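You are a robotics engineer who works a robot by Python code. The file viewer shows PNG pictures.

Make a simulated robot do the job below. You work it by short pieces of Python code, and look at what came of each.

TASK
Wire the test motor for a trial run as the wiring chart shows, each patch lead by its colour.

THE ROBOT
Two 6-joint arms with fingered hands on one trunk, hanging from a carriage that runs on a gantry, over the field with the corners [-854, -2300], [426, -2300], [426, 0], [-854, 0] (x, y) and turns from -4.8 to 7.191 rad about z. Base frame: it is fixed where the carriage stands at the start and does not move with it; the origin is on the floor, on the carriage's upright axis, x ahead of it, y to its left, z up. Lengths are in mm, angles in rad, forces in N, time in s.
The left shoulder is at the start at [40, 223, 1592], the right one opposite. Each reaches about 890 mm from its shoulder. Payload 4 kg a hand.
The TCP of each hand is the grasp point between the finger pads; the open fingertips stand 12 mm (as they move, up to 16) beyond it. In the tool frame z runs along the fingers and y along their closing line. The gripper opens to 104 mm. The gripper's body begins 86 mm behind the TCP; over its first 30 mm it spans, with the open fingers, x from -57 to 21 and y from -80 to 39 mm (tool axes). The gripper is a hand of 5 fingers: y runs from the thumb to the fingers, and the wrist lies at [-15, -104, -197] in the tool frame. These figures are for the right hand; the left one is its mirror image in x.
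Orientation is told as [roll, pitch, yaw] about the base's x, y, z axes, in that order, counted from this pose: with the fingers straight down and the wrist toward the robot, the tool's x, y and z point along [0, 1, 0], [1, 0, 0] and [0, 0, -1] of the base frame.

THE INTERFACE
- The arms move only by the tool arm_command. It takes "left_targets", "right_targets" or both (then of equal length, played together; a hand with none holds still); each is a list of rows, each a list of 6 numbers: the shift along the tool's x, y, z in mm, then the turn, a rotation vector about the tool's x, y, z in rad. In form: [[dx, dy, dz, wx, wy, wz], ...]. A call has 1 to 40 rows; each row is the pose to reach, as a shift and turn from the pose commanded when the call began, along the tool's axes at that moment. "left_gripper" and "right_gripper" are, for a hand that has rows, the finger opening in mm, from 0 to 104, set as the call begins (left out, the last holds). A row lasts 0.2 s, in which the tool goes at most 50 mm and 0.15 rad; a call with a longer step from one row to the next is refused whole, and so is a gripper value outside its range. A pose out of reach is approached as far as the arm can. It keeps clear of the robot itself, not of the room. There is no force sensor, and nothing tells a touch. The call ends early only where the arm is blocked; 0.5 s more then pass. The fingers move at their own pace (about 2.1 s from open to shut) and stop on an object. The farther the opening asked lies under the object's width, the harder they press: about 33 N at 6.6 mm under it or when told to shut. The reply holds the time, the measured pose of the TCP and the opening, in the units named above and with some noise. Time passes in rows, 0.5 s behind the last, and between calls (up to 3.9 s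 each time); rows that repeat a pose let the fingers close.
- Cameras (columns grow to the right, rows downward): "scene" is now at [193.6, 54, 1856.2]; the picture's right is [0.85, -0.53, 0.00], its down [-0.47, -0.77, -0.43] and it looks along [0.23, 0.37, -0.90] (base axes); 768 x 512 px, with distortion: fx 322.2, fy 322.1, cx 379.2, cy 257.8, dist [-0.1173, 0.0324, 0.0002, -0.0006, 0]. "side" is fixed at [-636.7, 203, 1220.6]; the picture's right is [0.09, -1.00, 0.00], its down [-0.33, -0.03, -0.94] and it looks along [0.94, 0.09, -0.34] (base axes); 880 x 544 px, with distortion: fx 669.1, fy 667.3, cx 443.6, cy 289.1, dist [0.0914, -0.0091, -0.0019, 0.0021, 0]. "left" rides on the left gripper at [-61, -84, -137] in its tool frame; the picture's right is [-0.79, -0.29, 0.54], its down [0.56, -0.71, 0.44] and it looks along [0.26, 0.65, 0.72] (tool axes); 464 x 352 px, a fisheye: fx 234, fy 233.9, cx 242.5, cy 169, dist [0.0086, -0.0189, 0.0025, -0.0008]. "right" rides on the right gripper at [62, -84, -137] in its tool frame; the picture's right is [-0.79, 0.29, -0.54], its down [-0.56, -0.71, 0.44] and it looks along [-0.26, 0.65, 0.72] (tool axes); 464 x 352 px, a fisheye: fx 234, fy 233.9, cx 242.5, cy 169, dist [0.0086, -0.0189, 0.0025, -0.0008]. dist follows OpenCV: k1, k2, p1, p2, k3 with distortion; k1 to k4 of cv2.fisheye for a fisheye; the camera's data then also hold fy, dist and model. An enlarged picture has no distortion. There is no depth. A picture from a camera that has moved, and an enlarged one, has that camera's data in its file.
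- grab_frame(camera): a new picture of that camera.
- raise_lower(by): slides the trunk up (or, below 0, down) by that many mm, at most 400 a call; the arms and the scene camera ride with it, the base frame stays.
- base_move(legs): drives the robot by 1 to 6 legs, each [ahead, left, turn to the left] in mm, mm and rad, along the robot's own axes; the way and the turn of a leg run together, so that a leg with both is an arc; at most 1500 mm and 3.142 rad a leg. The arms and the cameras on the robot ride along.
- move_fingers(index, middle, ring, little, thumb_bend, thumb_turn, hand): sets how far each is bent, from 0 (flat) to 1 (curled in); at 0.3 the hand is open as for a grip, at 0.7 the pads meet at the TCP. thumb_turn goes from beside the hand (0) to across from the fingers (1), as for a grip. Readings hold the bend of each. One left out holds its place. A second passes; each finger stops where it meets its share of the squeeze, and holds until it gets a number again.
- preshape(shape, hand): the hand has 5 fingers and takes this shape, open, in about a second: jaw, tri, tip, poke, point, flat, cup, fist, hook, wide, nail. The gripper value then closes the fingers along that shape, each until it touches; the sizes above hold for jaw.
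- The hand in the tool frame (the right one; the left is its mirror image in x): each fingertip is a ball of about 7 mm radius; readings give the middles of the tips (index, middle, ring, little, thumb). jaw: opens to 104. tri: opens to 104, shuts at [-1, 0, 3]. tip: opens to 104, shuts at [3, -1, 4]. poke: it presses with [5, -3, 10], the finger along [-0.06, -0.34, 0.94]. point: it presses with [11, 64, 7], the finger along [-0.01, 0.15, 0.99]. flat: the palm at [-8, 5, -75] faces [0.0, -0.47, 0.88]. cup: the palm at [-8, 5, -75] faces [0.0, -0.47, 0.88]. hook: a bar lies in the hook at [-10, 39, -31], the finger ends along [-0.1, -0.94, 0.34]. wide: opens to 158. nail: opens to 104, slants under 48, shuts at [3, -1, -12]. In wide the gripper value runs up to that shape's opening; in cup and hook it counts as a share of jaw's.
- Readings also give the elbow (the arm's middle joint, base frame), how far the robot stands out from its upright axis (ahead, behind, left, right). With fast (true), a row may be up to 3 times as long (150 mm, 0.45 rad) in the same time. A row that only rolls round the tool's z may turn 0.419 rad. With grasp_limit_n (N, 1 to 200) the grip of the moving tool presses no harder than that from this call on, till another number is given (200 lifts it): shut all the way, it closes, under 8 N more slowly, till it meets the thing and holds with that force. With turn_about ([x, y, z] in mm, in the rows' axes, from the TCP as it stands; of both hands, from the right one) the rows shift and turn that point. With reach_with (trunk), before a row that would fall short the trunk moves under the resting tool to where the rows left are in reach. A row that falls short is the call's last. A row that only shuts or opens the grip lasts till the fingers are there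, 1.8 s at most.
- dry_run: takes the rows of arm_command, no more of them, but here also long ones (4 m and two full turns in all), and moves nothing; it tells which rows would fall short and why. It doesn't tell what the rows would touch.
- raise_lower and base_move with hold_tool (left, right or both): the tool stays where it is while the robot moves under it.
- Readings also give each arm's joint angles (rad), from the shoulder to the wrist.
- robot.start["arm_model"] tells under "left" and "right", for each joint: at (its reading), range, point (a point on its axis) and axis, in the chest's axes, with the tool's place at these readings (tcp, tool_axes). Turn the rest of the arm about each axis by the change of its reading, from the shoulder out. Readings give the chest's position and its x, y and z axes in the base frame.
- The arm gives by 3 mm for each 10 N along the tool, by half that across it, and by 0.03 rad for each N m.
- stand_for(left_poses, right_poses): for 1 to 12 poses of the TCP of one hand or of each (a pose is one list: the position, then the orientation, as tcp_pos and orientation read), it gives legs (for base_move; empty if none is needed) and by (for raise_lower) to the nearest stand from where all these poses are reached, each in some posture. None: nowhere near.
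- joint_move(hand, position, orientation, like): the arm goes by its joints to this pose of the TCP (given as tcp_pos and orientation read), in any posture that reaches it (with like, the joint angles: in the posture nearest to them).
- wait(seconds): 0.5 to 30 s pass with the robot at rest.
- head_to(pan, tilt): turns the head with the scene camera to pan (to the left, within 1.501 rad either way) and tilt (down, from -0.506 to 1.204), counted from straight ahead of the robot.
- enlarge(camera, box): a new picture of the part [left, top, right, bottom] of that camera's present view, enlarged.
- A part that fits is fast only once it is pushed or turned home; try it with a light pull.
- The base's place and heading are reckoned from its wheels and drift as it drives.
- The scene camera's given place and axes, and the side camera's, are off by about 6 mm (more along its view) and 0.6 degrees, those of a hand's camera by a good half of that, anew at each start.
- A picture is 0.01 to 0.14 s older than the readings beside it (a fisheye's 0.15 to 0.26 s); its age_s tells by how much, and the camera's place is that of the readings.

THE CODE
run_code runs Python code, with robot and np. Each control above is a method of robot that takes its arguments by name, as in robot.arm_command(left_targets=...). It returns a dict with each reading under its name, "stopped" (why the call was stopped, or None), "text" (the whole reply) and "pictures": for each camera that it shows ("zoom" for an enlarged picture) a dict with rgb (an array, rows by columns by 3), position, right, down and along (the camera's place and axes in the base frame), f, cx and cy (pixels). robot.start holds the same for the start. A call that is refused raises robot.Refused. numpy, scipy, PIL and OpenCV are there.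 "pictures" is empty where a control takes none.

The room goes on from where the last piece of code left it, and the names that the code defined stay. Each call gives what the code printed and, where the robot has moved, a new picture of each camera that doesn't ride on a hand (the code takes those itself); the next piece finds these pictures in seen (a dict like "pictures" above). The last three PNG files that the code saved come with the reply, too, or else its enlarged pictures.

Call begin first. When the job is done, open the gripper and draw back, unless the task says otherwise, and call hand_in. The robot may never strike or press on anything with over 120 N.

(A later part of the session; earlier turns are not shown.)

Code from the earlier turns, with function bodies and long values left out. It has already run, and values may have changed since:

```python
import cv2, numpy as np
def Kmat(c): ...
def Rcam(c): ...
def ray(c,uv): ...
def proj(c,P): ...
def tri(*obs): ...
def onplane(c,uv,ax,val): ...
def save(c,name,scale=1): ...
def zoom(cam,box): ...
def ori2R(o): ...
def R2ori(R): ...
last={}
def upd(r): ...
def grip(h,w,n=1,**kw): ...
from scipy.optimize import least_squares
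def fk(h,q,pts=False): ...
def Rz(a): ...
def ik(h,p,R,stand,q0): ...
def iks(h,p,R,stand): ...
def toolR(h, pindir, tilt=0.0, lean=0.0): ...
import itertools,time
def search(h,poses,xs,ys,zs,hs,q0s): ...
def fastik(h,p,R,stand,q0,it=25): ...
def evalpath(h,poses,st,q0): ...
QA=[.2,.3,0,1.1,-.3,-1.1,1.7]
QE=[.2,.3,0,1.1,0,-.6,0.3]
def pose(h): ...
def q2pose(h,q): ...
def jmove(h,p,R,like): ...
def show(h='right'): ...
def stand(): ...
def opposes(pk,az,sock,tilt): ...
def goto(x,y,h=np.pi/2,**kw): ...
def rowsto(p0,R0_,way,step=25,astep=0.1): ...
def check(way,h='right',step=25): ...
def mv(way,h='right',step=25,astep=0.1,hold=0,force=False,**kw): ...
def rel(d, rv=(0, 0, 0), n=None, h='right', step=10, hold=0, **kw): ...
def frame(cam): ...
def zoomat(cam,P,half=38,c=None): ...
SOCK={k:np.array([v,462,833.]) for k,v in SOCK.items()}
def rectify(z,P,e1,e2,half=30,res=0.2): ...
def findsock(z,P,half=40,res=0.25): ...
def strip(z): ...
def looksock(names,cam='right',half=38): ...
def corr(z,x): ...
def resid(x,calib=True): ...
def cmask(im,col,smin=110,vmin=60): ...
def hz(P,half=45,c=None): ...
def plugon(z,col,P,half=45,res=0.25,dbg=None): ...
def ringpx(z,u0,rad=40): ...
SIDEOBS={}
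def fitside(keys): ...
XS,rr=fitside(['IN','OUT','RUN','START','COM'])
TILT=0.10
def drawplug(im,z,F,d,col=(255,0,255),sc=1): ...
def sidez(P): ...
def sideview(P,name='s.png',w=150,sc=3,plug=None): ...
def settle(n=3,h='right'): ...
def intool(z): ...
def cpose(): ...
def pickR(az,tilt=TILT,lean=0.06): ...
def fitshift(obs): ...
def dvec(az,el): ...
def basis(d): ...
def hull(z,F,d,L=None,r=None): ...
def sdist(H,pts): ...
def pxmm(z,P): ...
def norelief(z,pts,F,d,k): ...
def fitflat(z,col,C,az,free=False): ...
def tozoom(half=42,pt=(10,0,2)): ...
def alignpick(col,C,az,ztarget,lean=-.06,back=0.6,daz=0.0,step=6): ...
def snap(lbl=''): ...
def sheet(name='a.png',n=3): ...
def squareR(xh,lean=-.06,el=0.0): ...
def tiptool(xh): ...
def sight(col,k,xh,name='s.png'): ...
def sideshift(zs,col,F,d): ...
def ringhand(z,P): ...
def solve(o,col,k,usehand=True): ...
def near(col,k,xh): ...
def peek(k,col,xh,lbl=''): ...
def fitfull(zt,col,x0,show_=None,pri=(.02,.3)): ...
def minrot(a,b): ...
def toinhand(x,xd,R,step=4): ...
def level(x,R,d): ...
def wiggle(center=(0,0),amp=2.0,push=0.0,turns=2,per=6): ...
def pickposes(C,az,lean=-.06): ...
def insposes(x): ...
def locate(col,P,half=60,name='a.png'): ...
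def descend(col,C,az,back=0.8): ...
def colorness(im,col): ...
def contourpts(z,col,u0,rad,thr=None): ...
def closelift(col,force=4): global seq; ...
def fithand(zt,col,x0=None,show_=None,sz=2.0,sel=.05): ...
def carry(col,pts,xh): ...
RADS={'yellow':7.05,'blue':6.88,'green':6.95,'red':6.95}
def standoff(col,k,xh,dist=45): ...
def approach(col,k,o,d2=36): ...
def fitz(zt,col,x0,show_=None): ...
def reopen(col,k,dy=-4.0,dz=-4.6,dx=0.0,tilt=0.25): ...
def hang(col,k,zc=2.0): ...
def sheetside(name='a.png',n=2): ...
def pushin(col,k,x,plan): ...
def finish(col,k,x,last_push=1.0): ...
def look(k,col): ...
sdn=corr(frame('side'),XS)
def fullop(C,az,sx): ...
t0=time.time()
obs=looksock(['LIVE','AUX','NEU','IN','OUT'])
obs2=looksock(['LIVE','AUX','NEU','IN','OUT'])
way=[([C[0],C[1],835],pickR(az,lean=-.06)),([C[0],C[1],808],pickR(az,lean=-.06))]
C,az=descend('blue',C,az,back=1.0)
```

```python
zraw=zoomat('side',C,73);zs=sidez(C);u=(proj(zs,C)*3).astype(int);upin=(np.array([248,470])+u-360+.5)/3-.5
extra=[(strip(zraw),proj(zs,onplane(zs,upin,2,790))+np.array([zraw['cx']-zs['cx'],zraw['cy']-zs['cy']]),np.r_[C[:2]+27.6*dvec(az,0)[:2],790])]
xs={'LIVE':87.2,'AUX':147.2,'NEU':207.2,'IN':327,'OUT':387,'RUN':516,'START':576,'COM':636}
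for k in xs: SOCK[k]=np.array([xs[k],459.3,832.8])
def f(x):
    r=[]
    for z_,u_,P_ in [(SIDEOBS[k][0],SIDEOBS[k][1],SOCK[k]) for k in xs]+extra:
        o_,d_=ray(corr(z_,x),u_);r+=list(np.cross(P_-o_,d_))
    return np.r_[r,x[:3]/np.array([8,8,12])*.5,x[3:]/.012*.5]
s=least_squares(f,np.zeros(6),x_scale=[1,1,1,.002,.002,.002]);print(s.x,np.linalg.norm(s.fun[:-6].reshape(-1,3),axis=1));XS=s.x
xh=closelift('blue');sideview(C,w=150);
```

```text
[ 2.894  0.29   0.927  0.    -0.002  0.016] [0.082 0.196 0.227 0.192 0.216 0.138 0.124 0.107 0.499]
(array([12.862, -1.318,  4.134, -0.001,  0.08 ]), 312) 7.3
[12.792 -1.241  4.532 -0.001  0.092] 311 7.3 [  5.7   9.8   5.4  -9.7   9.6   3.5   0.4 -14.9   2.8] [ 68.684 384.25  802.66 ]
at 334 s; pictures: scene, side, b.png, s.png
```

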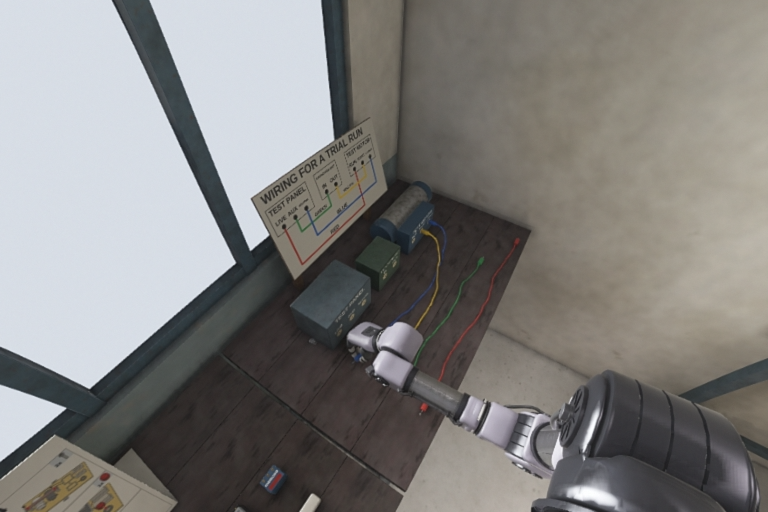

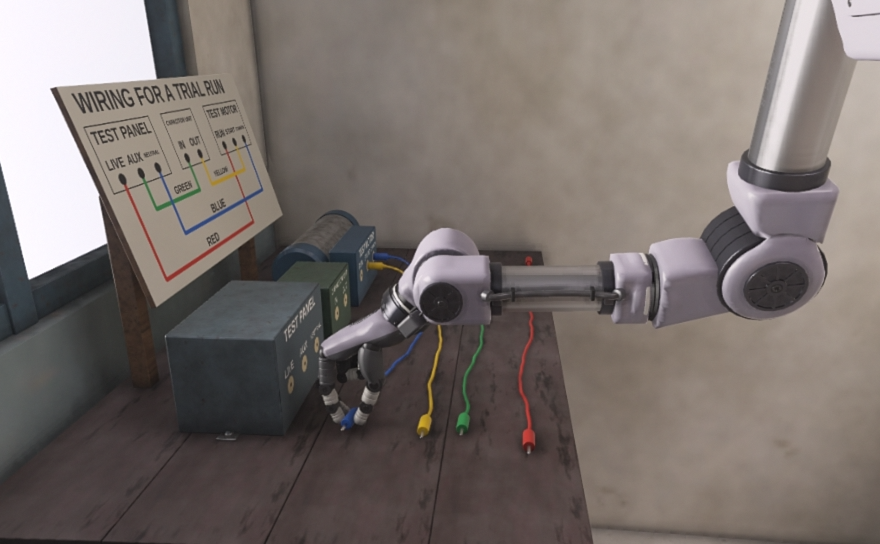

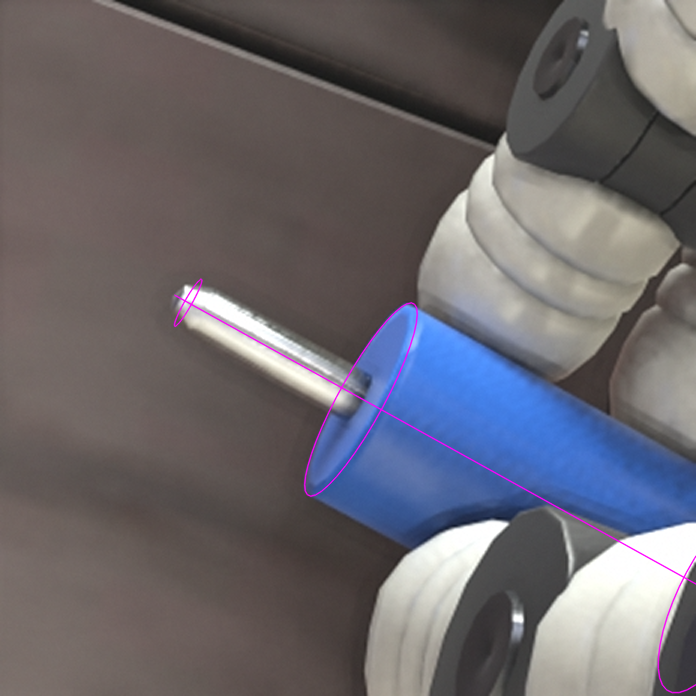

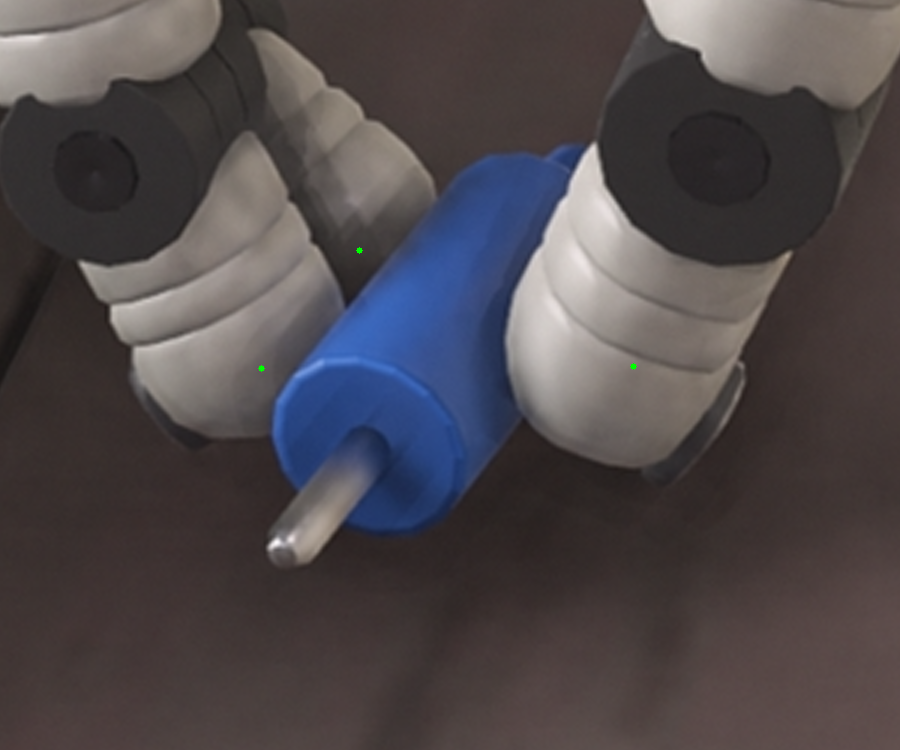

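```python
seq=[];xh=carry('blue',[([105,372,812],2.5),([155,368,815],2.0),([207,372,820],np.pi/2)],xh)
if xh is not None:
    xh,n=fithand(snap(),'blue');o=standoff('blue','NEU',xh)
```

```text
[12.713 -1.13   4.781 -0.01   0.091] 312 7.3
[12.631 -0.854  5.366  0.001  0.111] 305 7.3
[12.223 -1.256  5.204 -0.028  0.081] 317 8.0
in hand [12.618 -0.522  5.515 -0.007  0.045] 314 w 4.6 tip [209.96  413.446 830.626] dir [0.019 0.999 0.042] t 340.2
side shift [-2.25  -1.058] 53 tip [207.921 414.503 833.066] [0.7, 0.7] side dz 0.80 gap 44.54
sock [205.501 458.167 833.556] [0.7, 0.7] area ratio 0.95 S-T [-2.42  43.664  0.49 ]
at 340 s; pictures: scene, side, s.png, b.png
```

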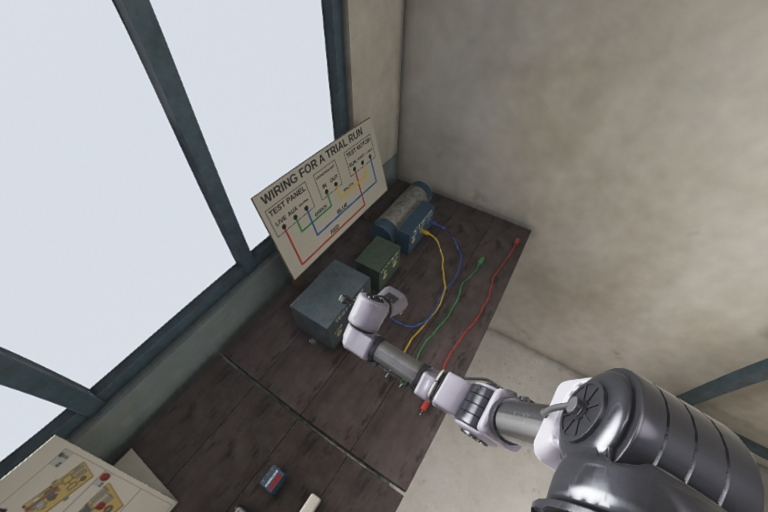

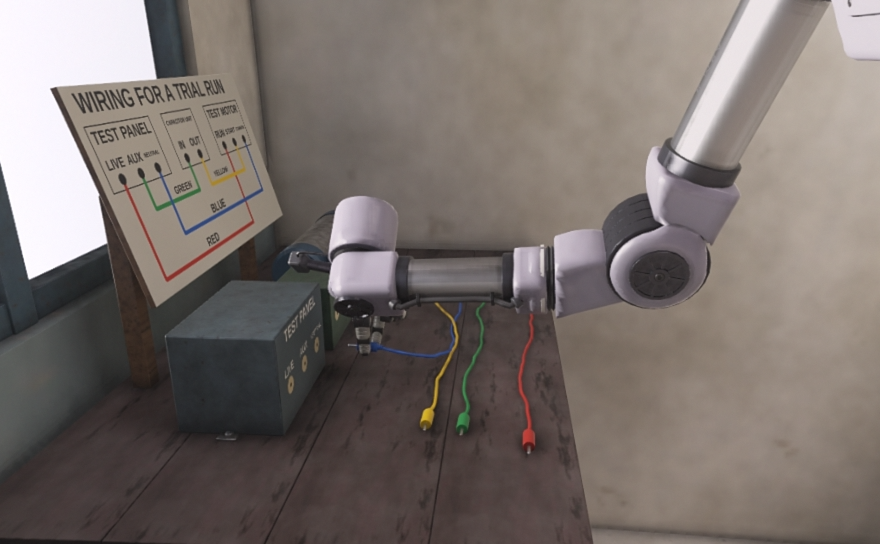

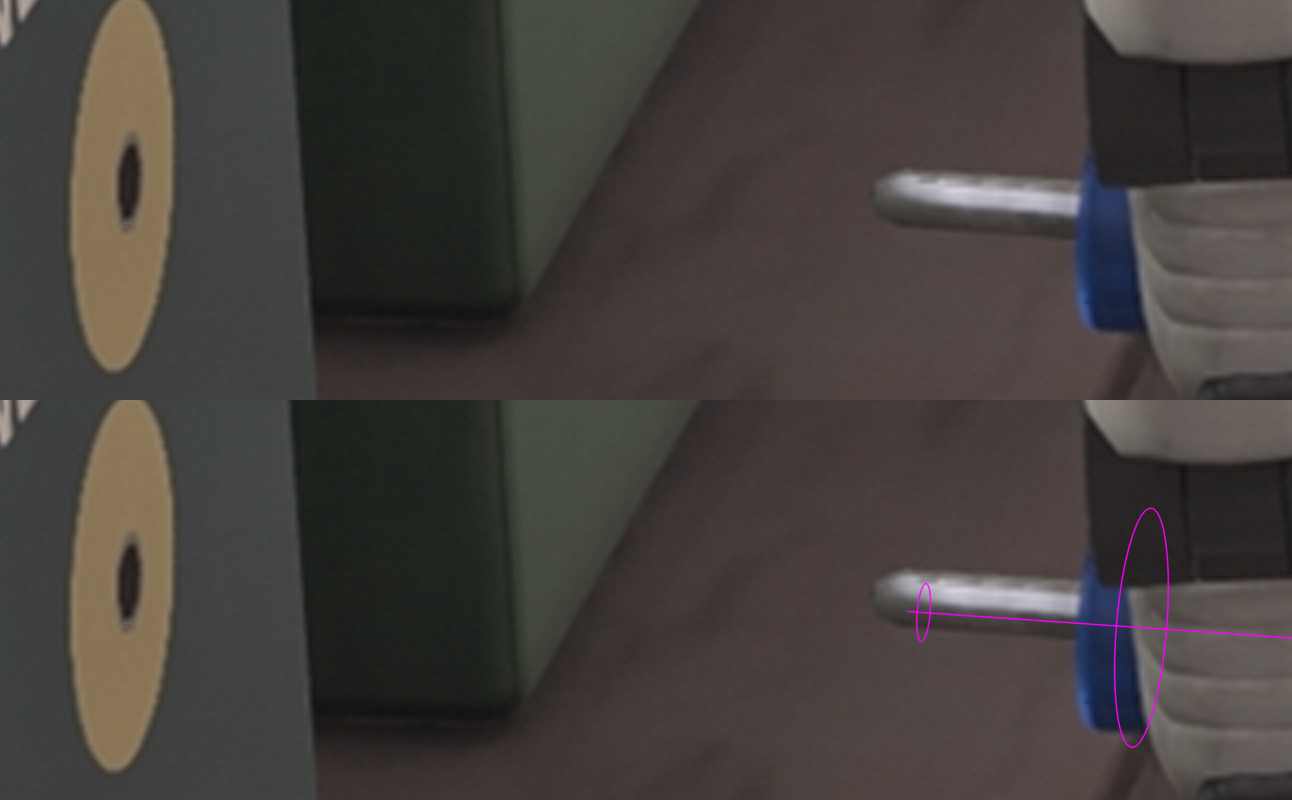

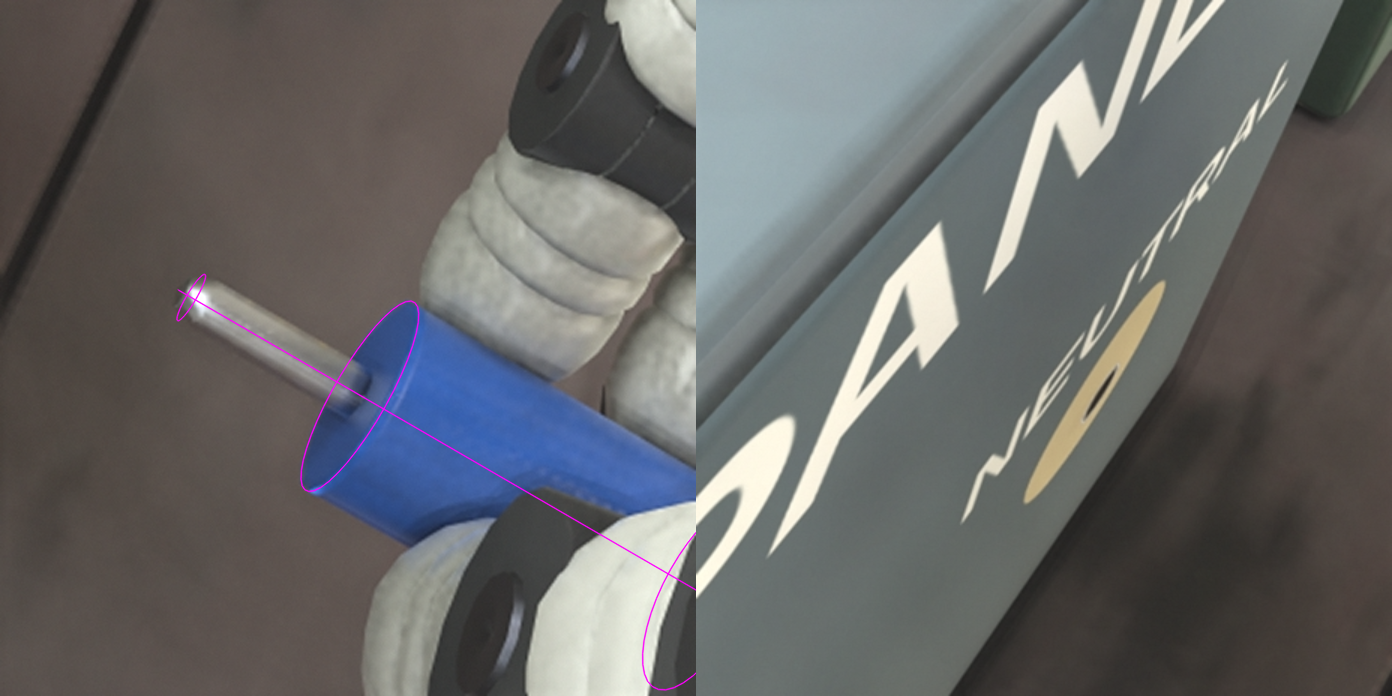

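```python
e=o['S']-o['Tt'];rel([e[0],e[1]-2.5,e[2]],step=9);seq=[];g,dz=peek('NEU','blue',o['xh'],'near');sheet(n=1)
```

```text
near face gap 15.6  face dz 0.27 44 w 4.6 tcp [206.824 429.943 836.789] t 341.6
at 342 s; pictures: scene, side, a.png
```

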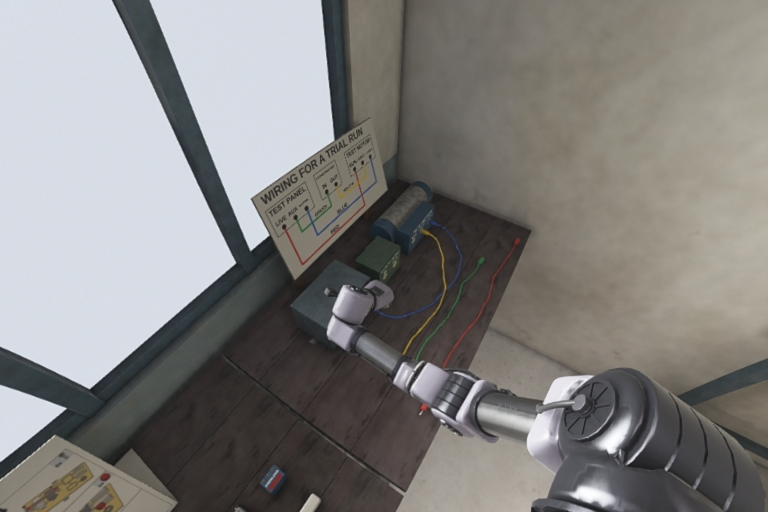

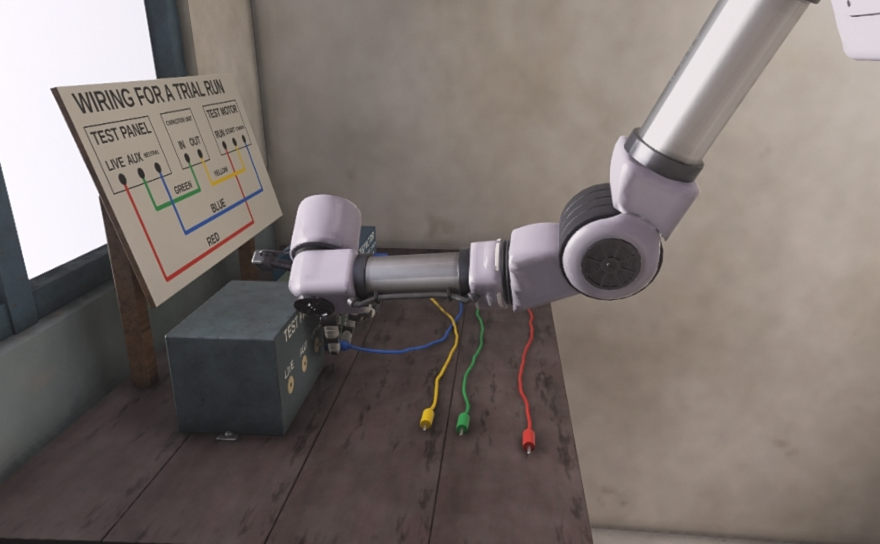

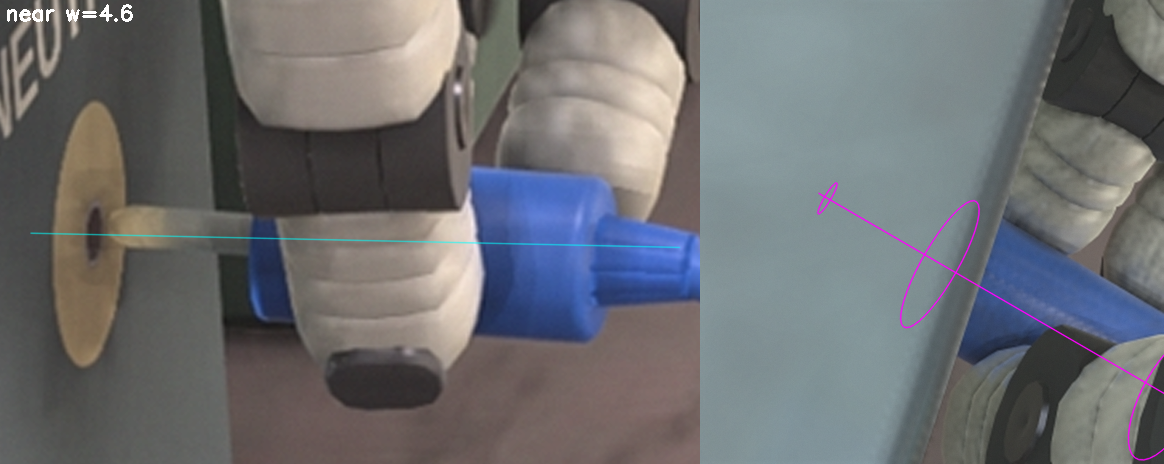

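```python
def enter(col,k,xh,g,dz=0.0,dx=0.0):
    seq.clear()
    if abs(dz)>.2 or abs(dx)>.2: rel([dx,0,dz])
    rel([0,g-10.5,0],step=2);g,z_=peek(k,col,xh,'in')
    if g>13: print('NOT IN');sheetside();return g
    for i in range(2):
        if g>9.9: wiggle((-.2,0),0.8,2.2,turns=1);g,z_=peek(k,col,xh,'wig')
    sheetside();return g
enter('blue','NEU',o['xh'],g,-0.7)
```

```text
in face gap 11.7  face dz -0.61 42 w 8.4 tcp [207.658 434.437 834.855] t 343.1
wig face gap 10.7  face dz -1.11 32 w 8.4 tcp [206.247 436.71  834.515] t 344.5
wig face gap 9.6  face dz -0.69 37 w 8.4 tcp [206.393 436.766 835.297] t 346.2
at 346 s; pictures: scene, side, a.png
```

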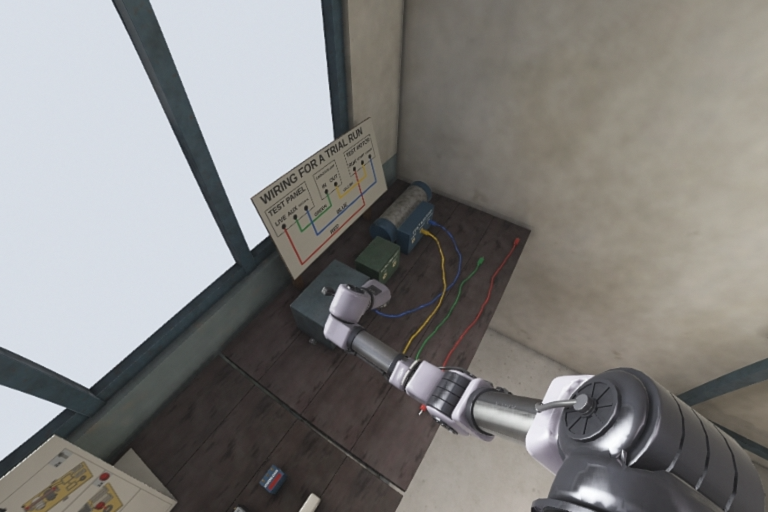

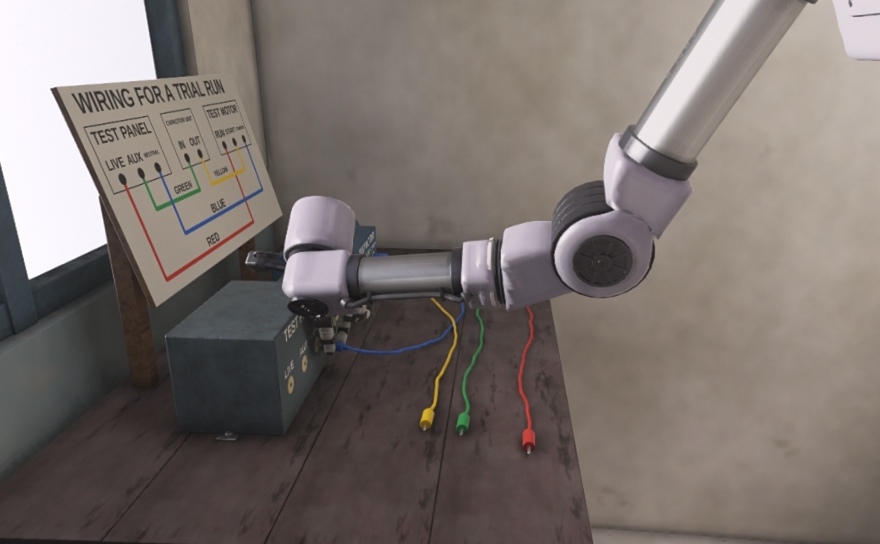

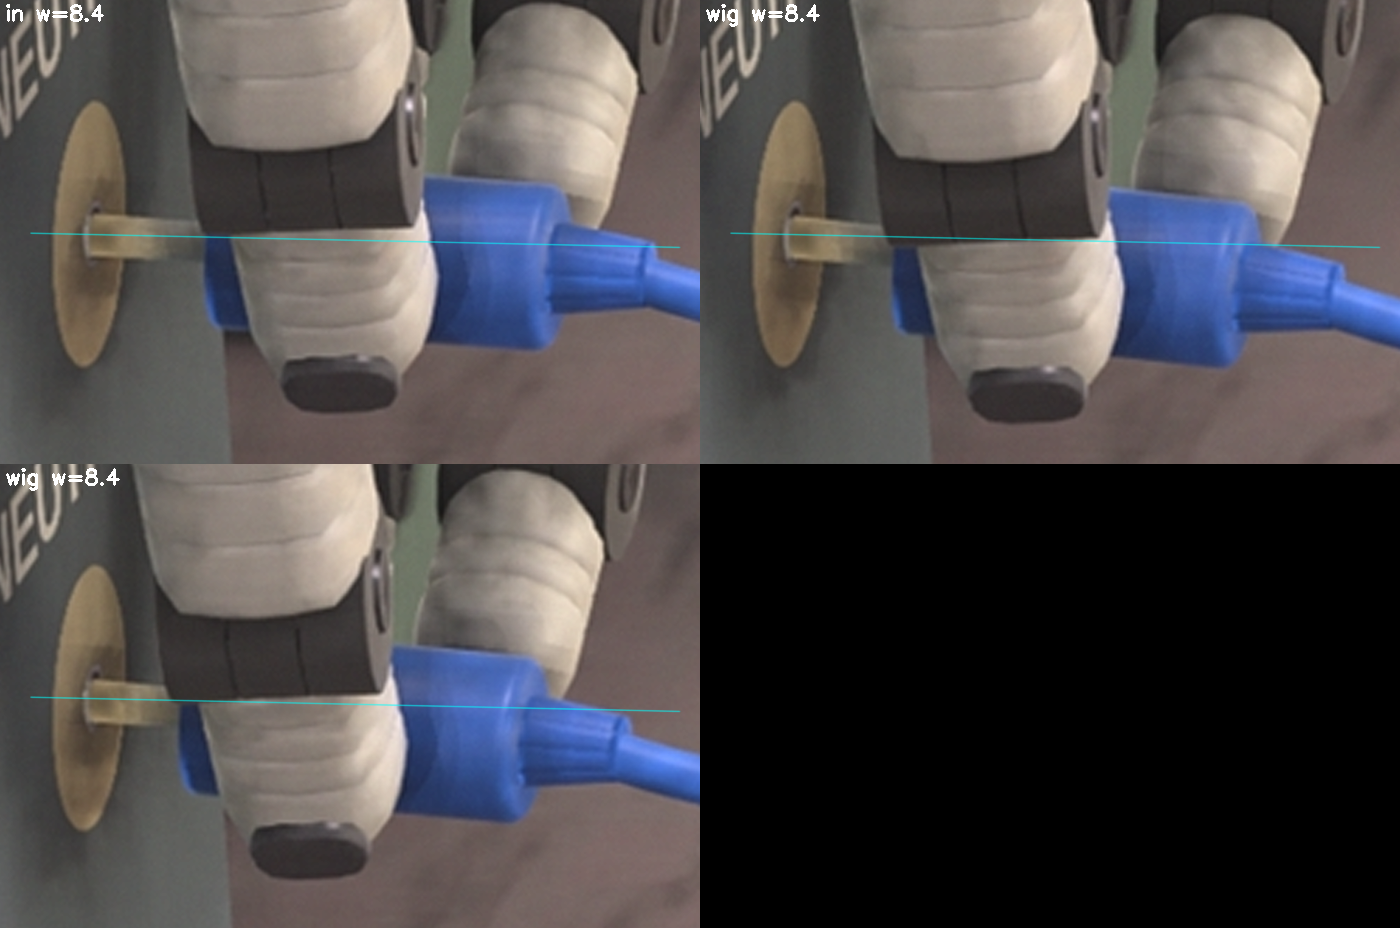

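```python
x,R=reopen('blue','NEU',dy=-6,dz=-4.5,tilt=0.28)
```

```text
hang [15.084  1.464  7.342  0.06   0.283] 410 dir [ 0.069  0.998 -0.007]
open face gap 10.1  face dz -1.41 73 w 27.4 tcp [207.291 432.034 831.618] t 349.9
at 350 s; pictures: scene, side, b.png, a.png
```

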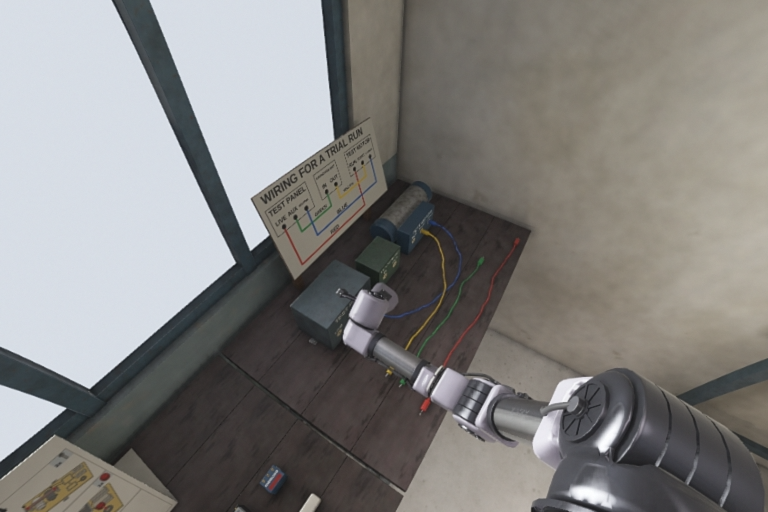

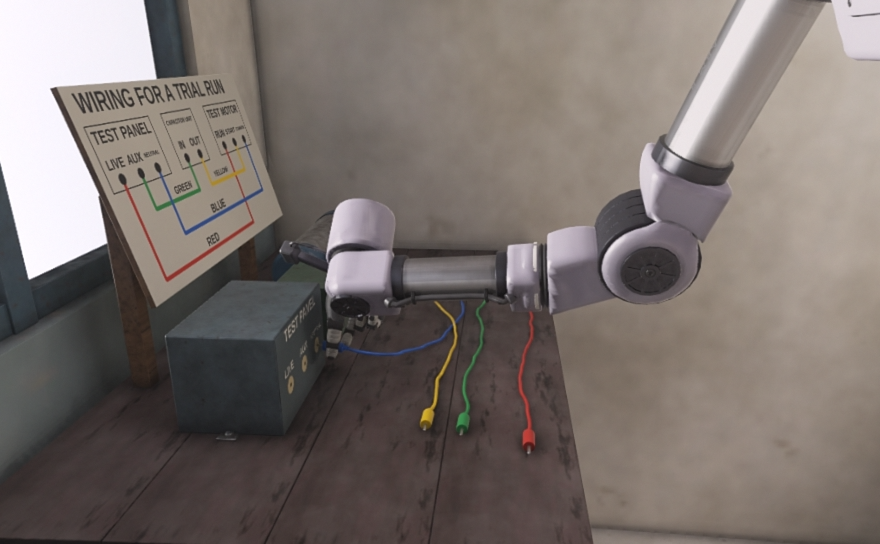

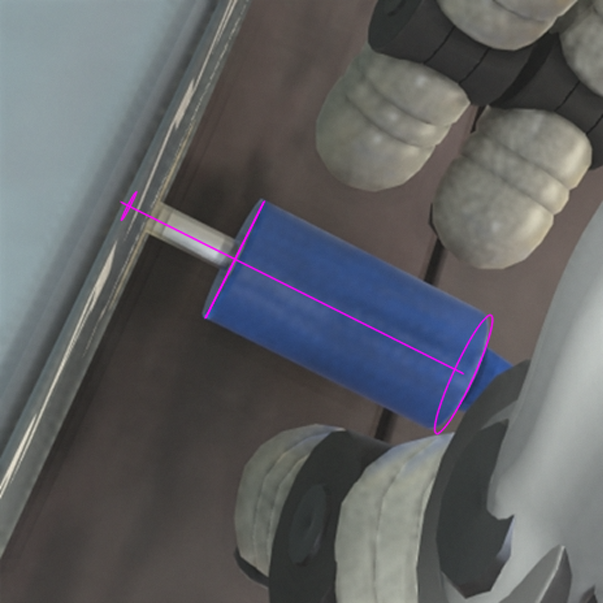

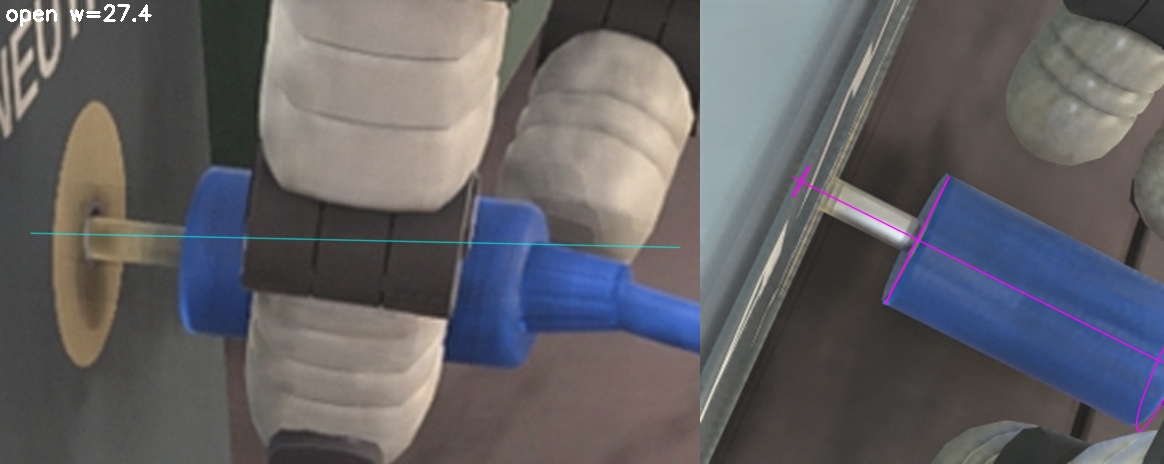

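```python
rel([1.3,1.0,-2.0]);upd(robot.wait(seconds=.5));seq=[]
x=np.array([15.0,-0.8,5.0,0.03,0.21]);grip('right',0,n=3,grasp_limit_n=4);peek('NEU','blue',x,'4N');print(last['right_fingertips'])
p,R=cpose();level(x,R,[0.024,0.997,0.067]);peek('NEU','blue',x,'level')
grip('right',0,n=1,grasp_limit_n=18);pushin('blue','NEU',x,[((-.3,.3),1.0,6),((-.7,.5),1.5,5)]);sheetside()
```

```text
4N face gap 10.3  face dz -1.03 96 w 8.0 tcp [207.887 432.525 830.562] t 352.5
[[5.9, 9.4, 3.8], [-10.4, 10.0, 4.3], [-26.5, -6.8, -59.9], [-42.0, -9.7, -65.8], [-0.8, -15.0, 2.3]]
level [0.679 0.062 1.895] [-0.067  0.     0.024]
level face gap 10.3  face dz -0.13 93 w 7.9 tcp [209.12  433.202 831.249] t 353.6
+6 face gap 7.5  face dz 0.04 86 w 6.3 tcp [210.829 437.364 830.634] t 356.0
+11 face gap 5.4  face dz -0.41 79 w 6.3 tcp [207.558 439.656 828.933] t 358.6
at 359 s; pictures: scene, side, a.png
```

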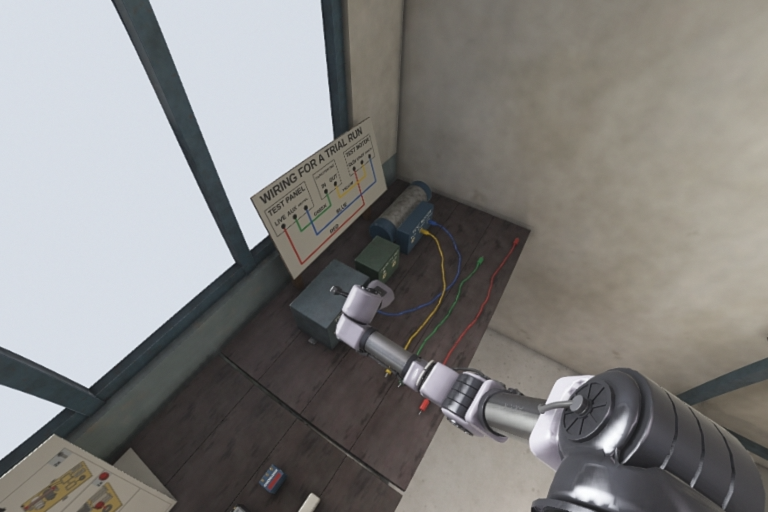

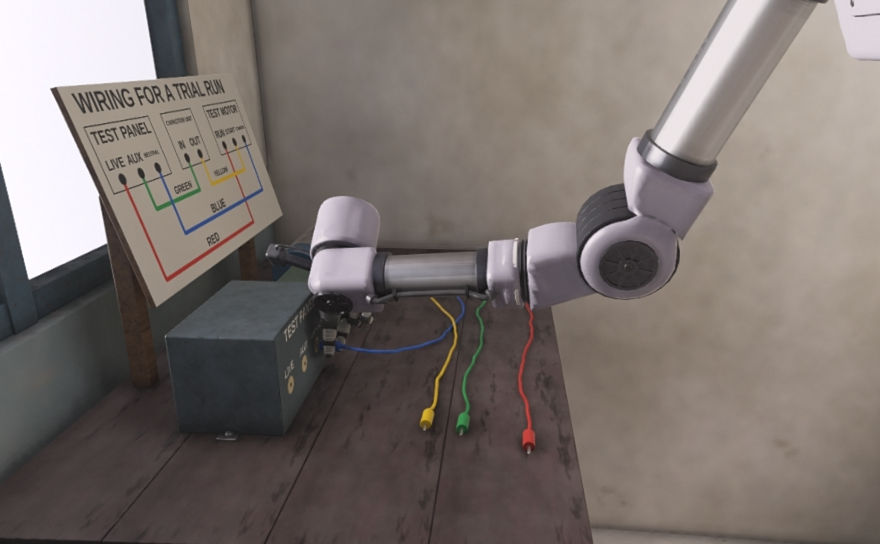

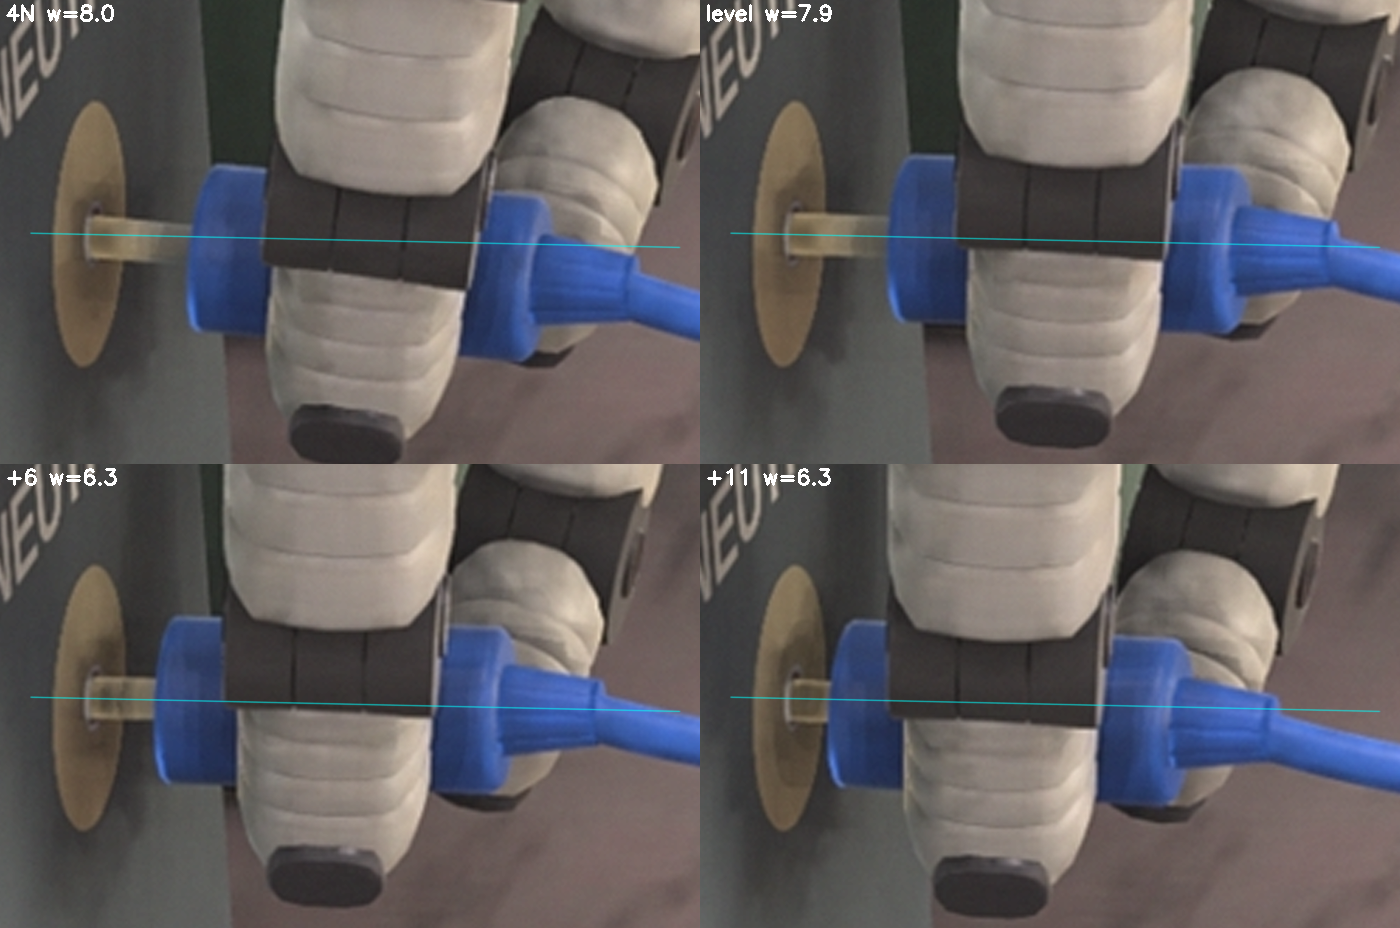

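```python
seq=[];pushin('blue','NEU',x,[((-.4,1.5),2.0,3),((-.4,.5),2.0,2),((-.3,.3),2.0,1.5),((0,0),2.0,1)]);sheetside();show()
```

```text
+3 face gap 2.0  face dz 0.29 75 w 5.5 tcp [208.979 442.61  830.627] t 361.5
+5 face gap 0.4  face dz -0.16 66 w 5.5 tcp [208.914 444.059 831.36 ] t 364.3
right [208.1, 443.8, 831.4] [0.204, 0.0, 0.009] w 5.5 q [0.257, 0.251, 0.0, 1.204, -0.412, -1.267, 1.674] st [-289.4    -64.5   1358.2      1.567] t 364.3
at 364 s; pictures: scene, side, a.png
```

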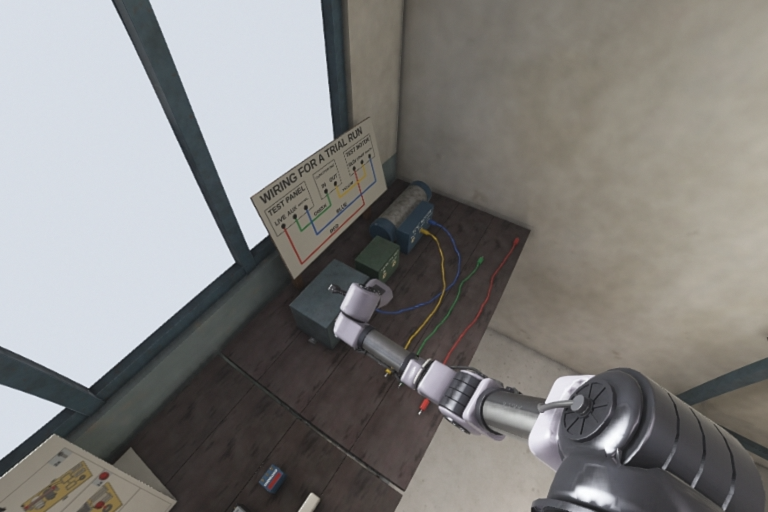

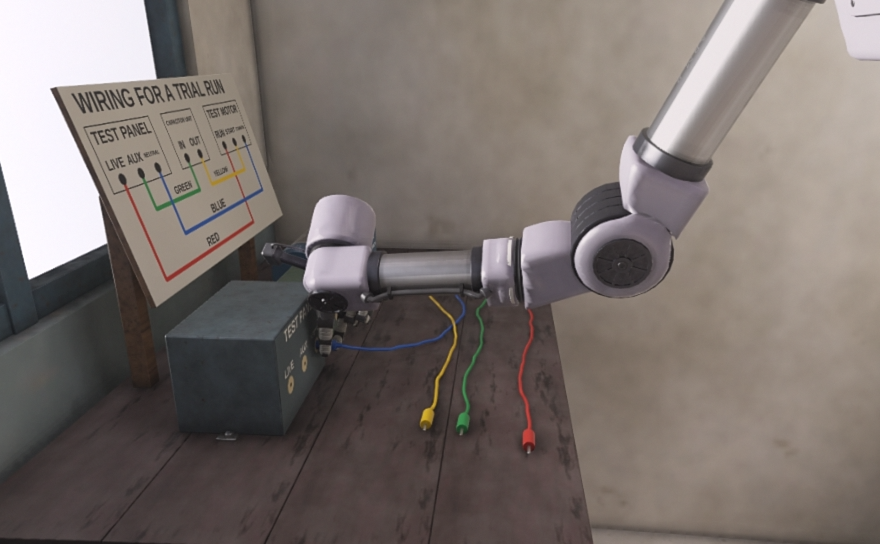

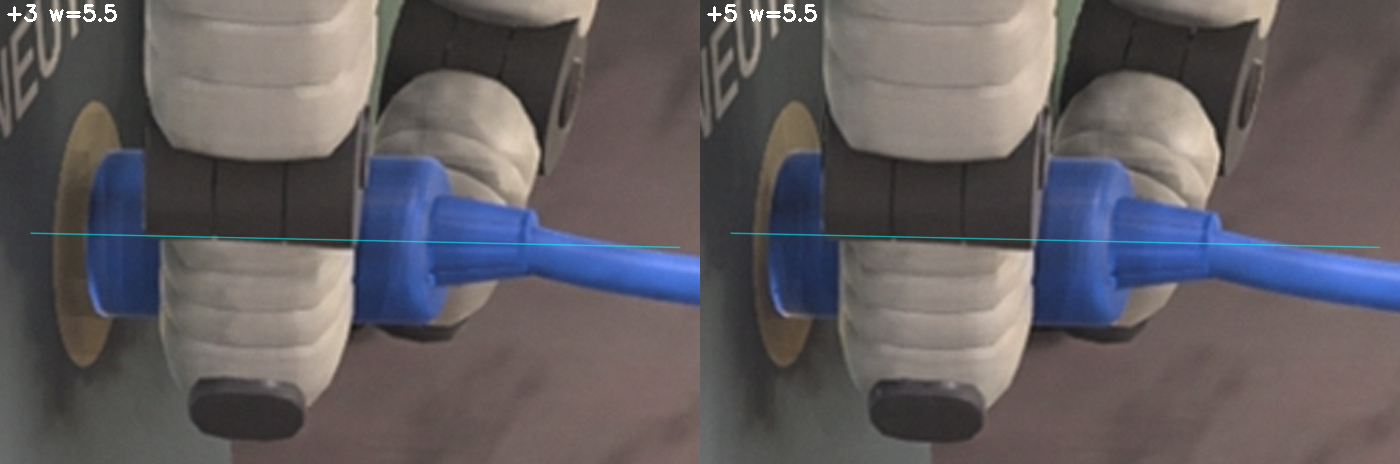

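```python
finish('blue','NEU',x,last_push=0.5)
mv([([170,300,890],toolR('right',2.3,0.25)),([120,290,870],toolR('right',2.8,0.15))],hold=1);upd(robot.wait(seconds=.5))
RAD=RADS['yellow'];C,az=locate('yellow',[95,287],name='b.png');save(zoom('scene',[340,200,540,430]),'c.png');sheetside()
```

```text
last face gap 0.4  face dz -0.21 64 w 5.6 tcp [208.903 444.257 831.373] t 365.9
pull face gap 0.3  face dz 0.10 66 w 6.5 tcp [207.605 443.671 833.227] t 368.7
NEU blue gap 0.26 dz 0.22 tilt 0.009 287
yellow [ 89.263 292.138  -3.17 ] 0.95
at 377 s; pictures: scene, side, b.png, c.png, a.png
```

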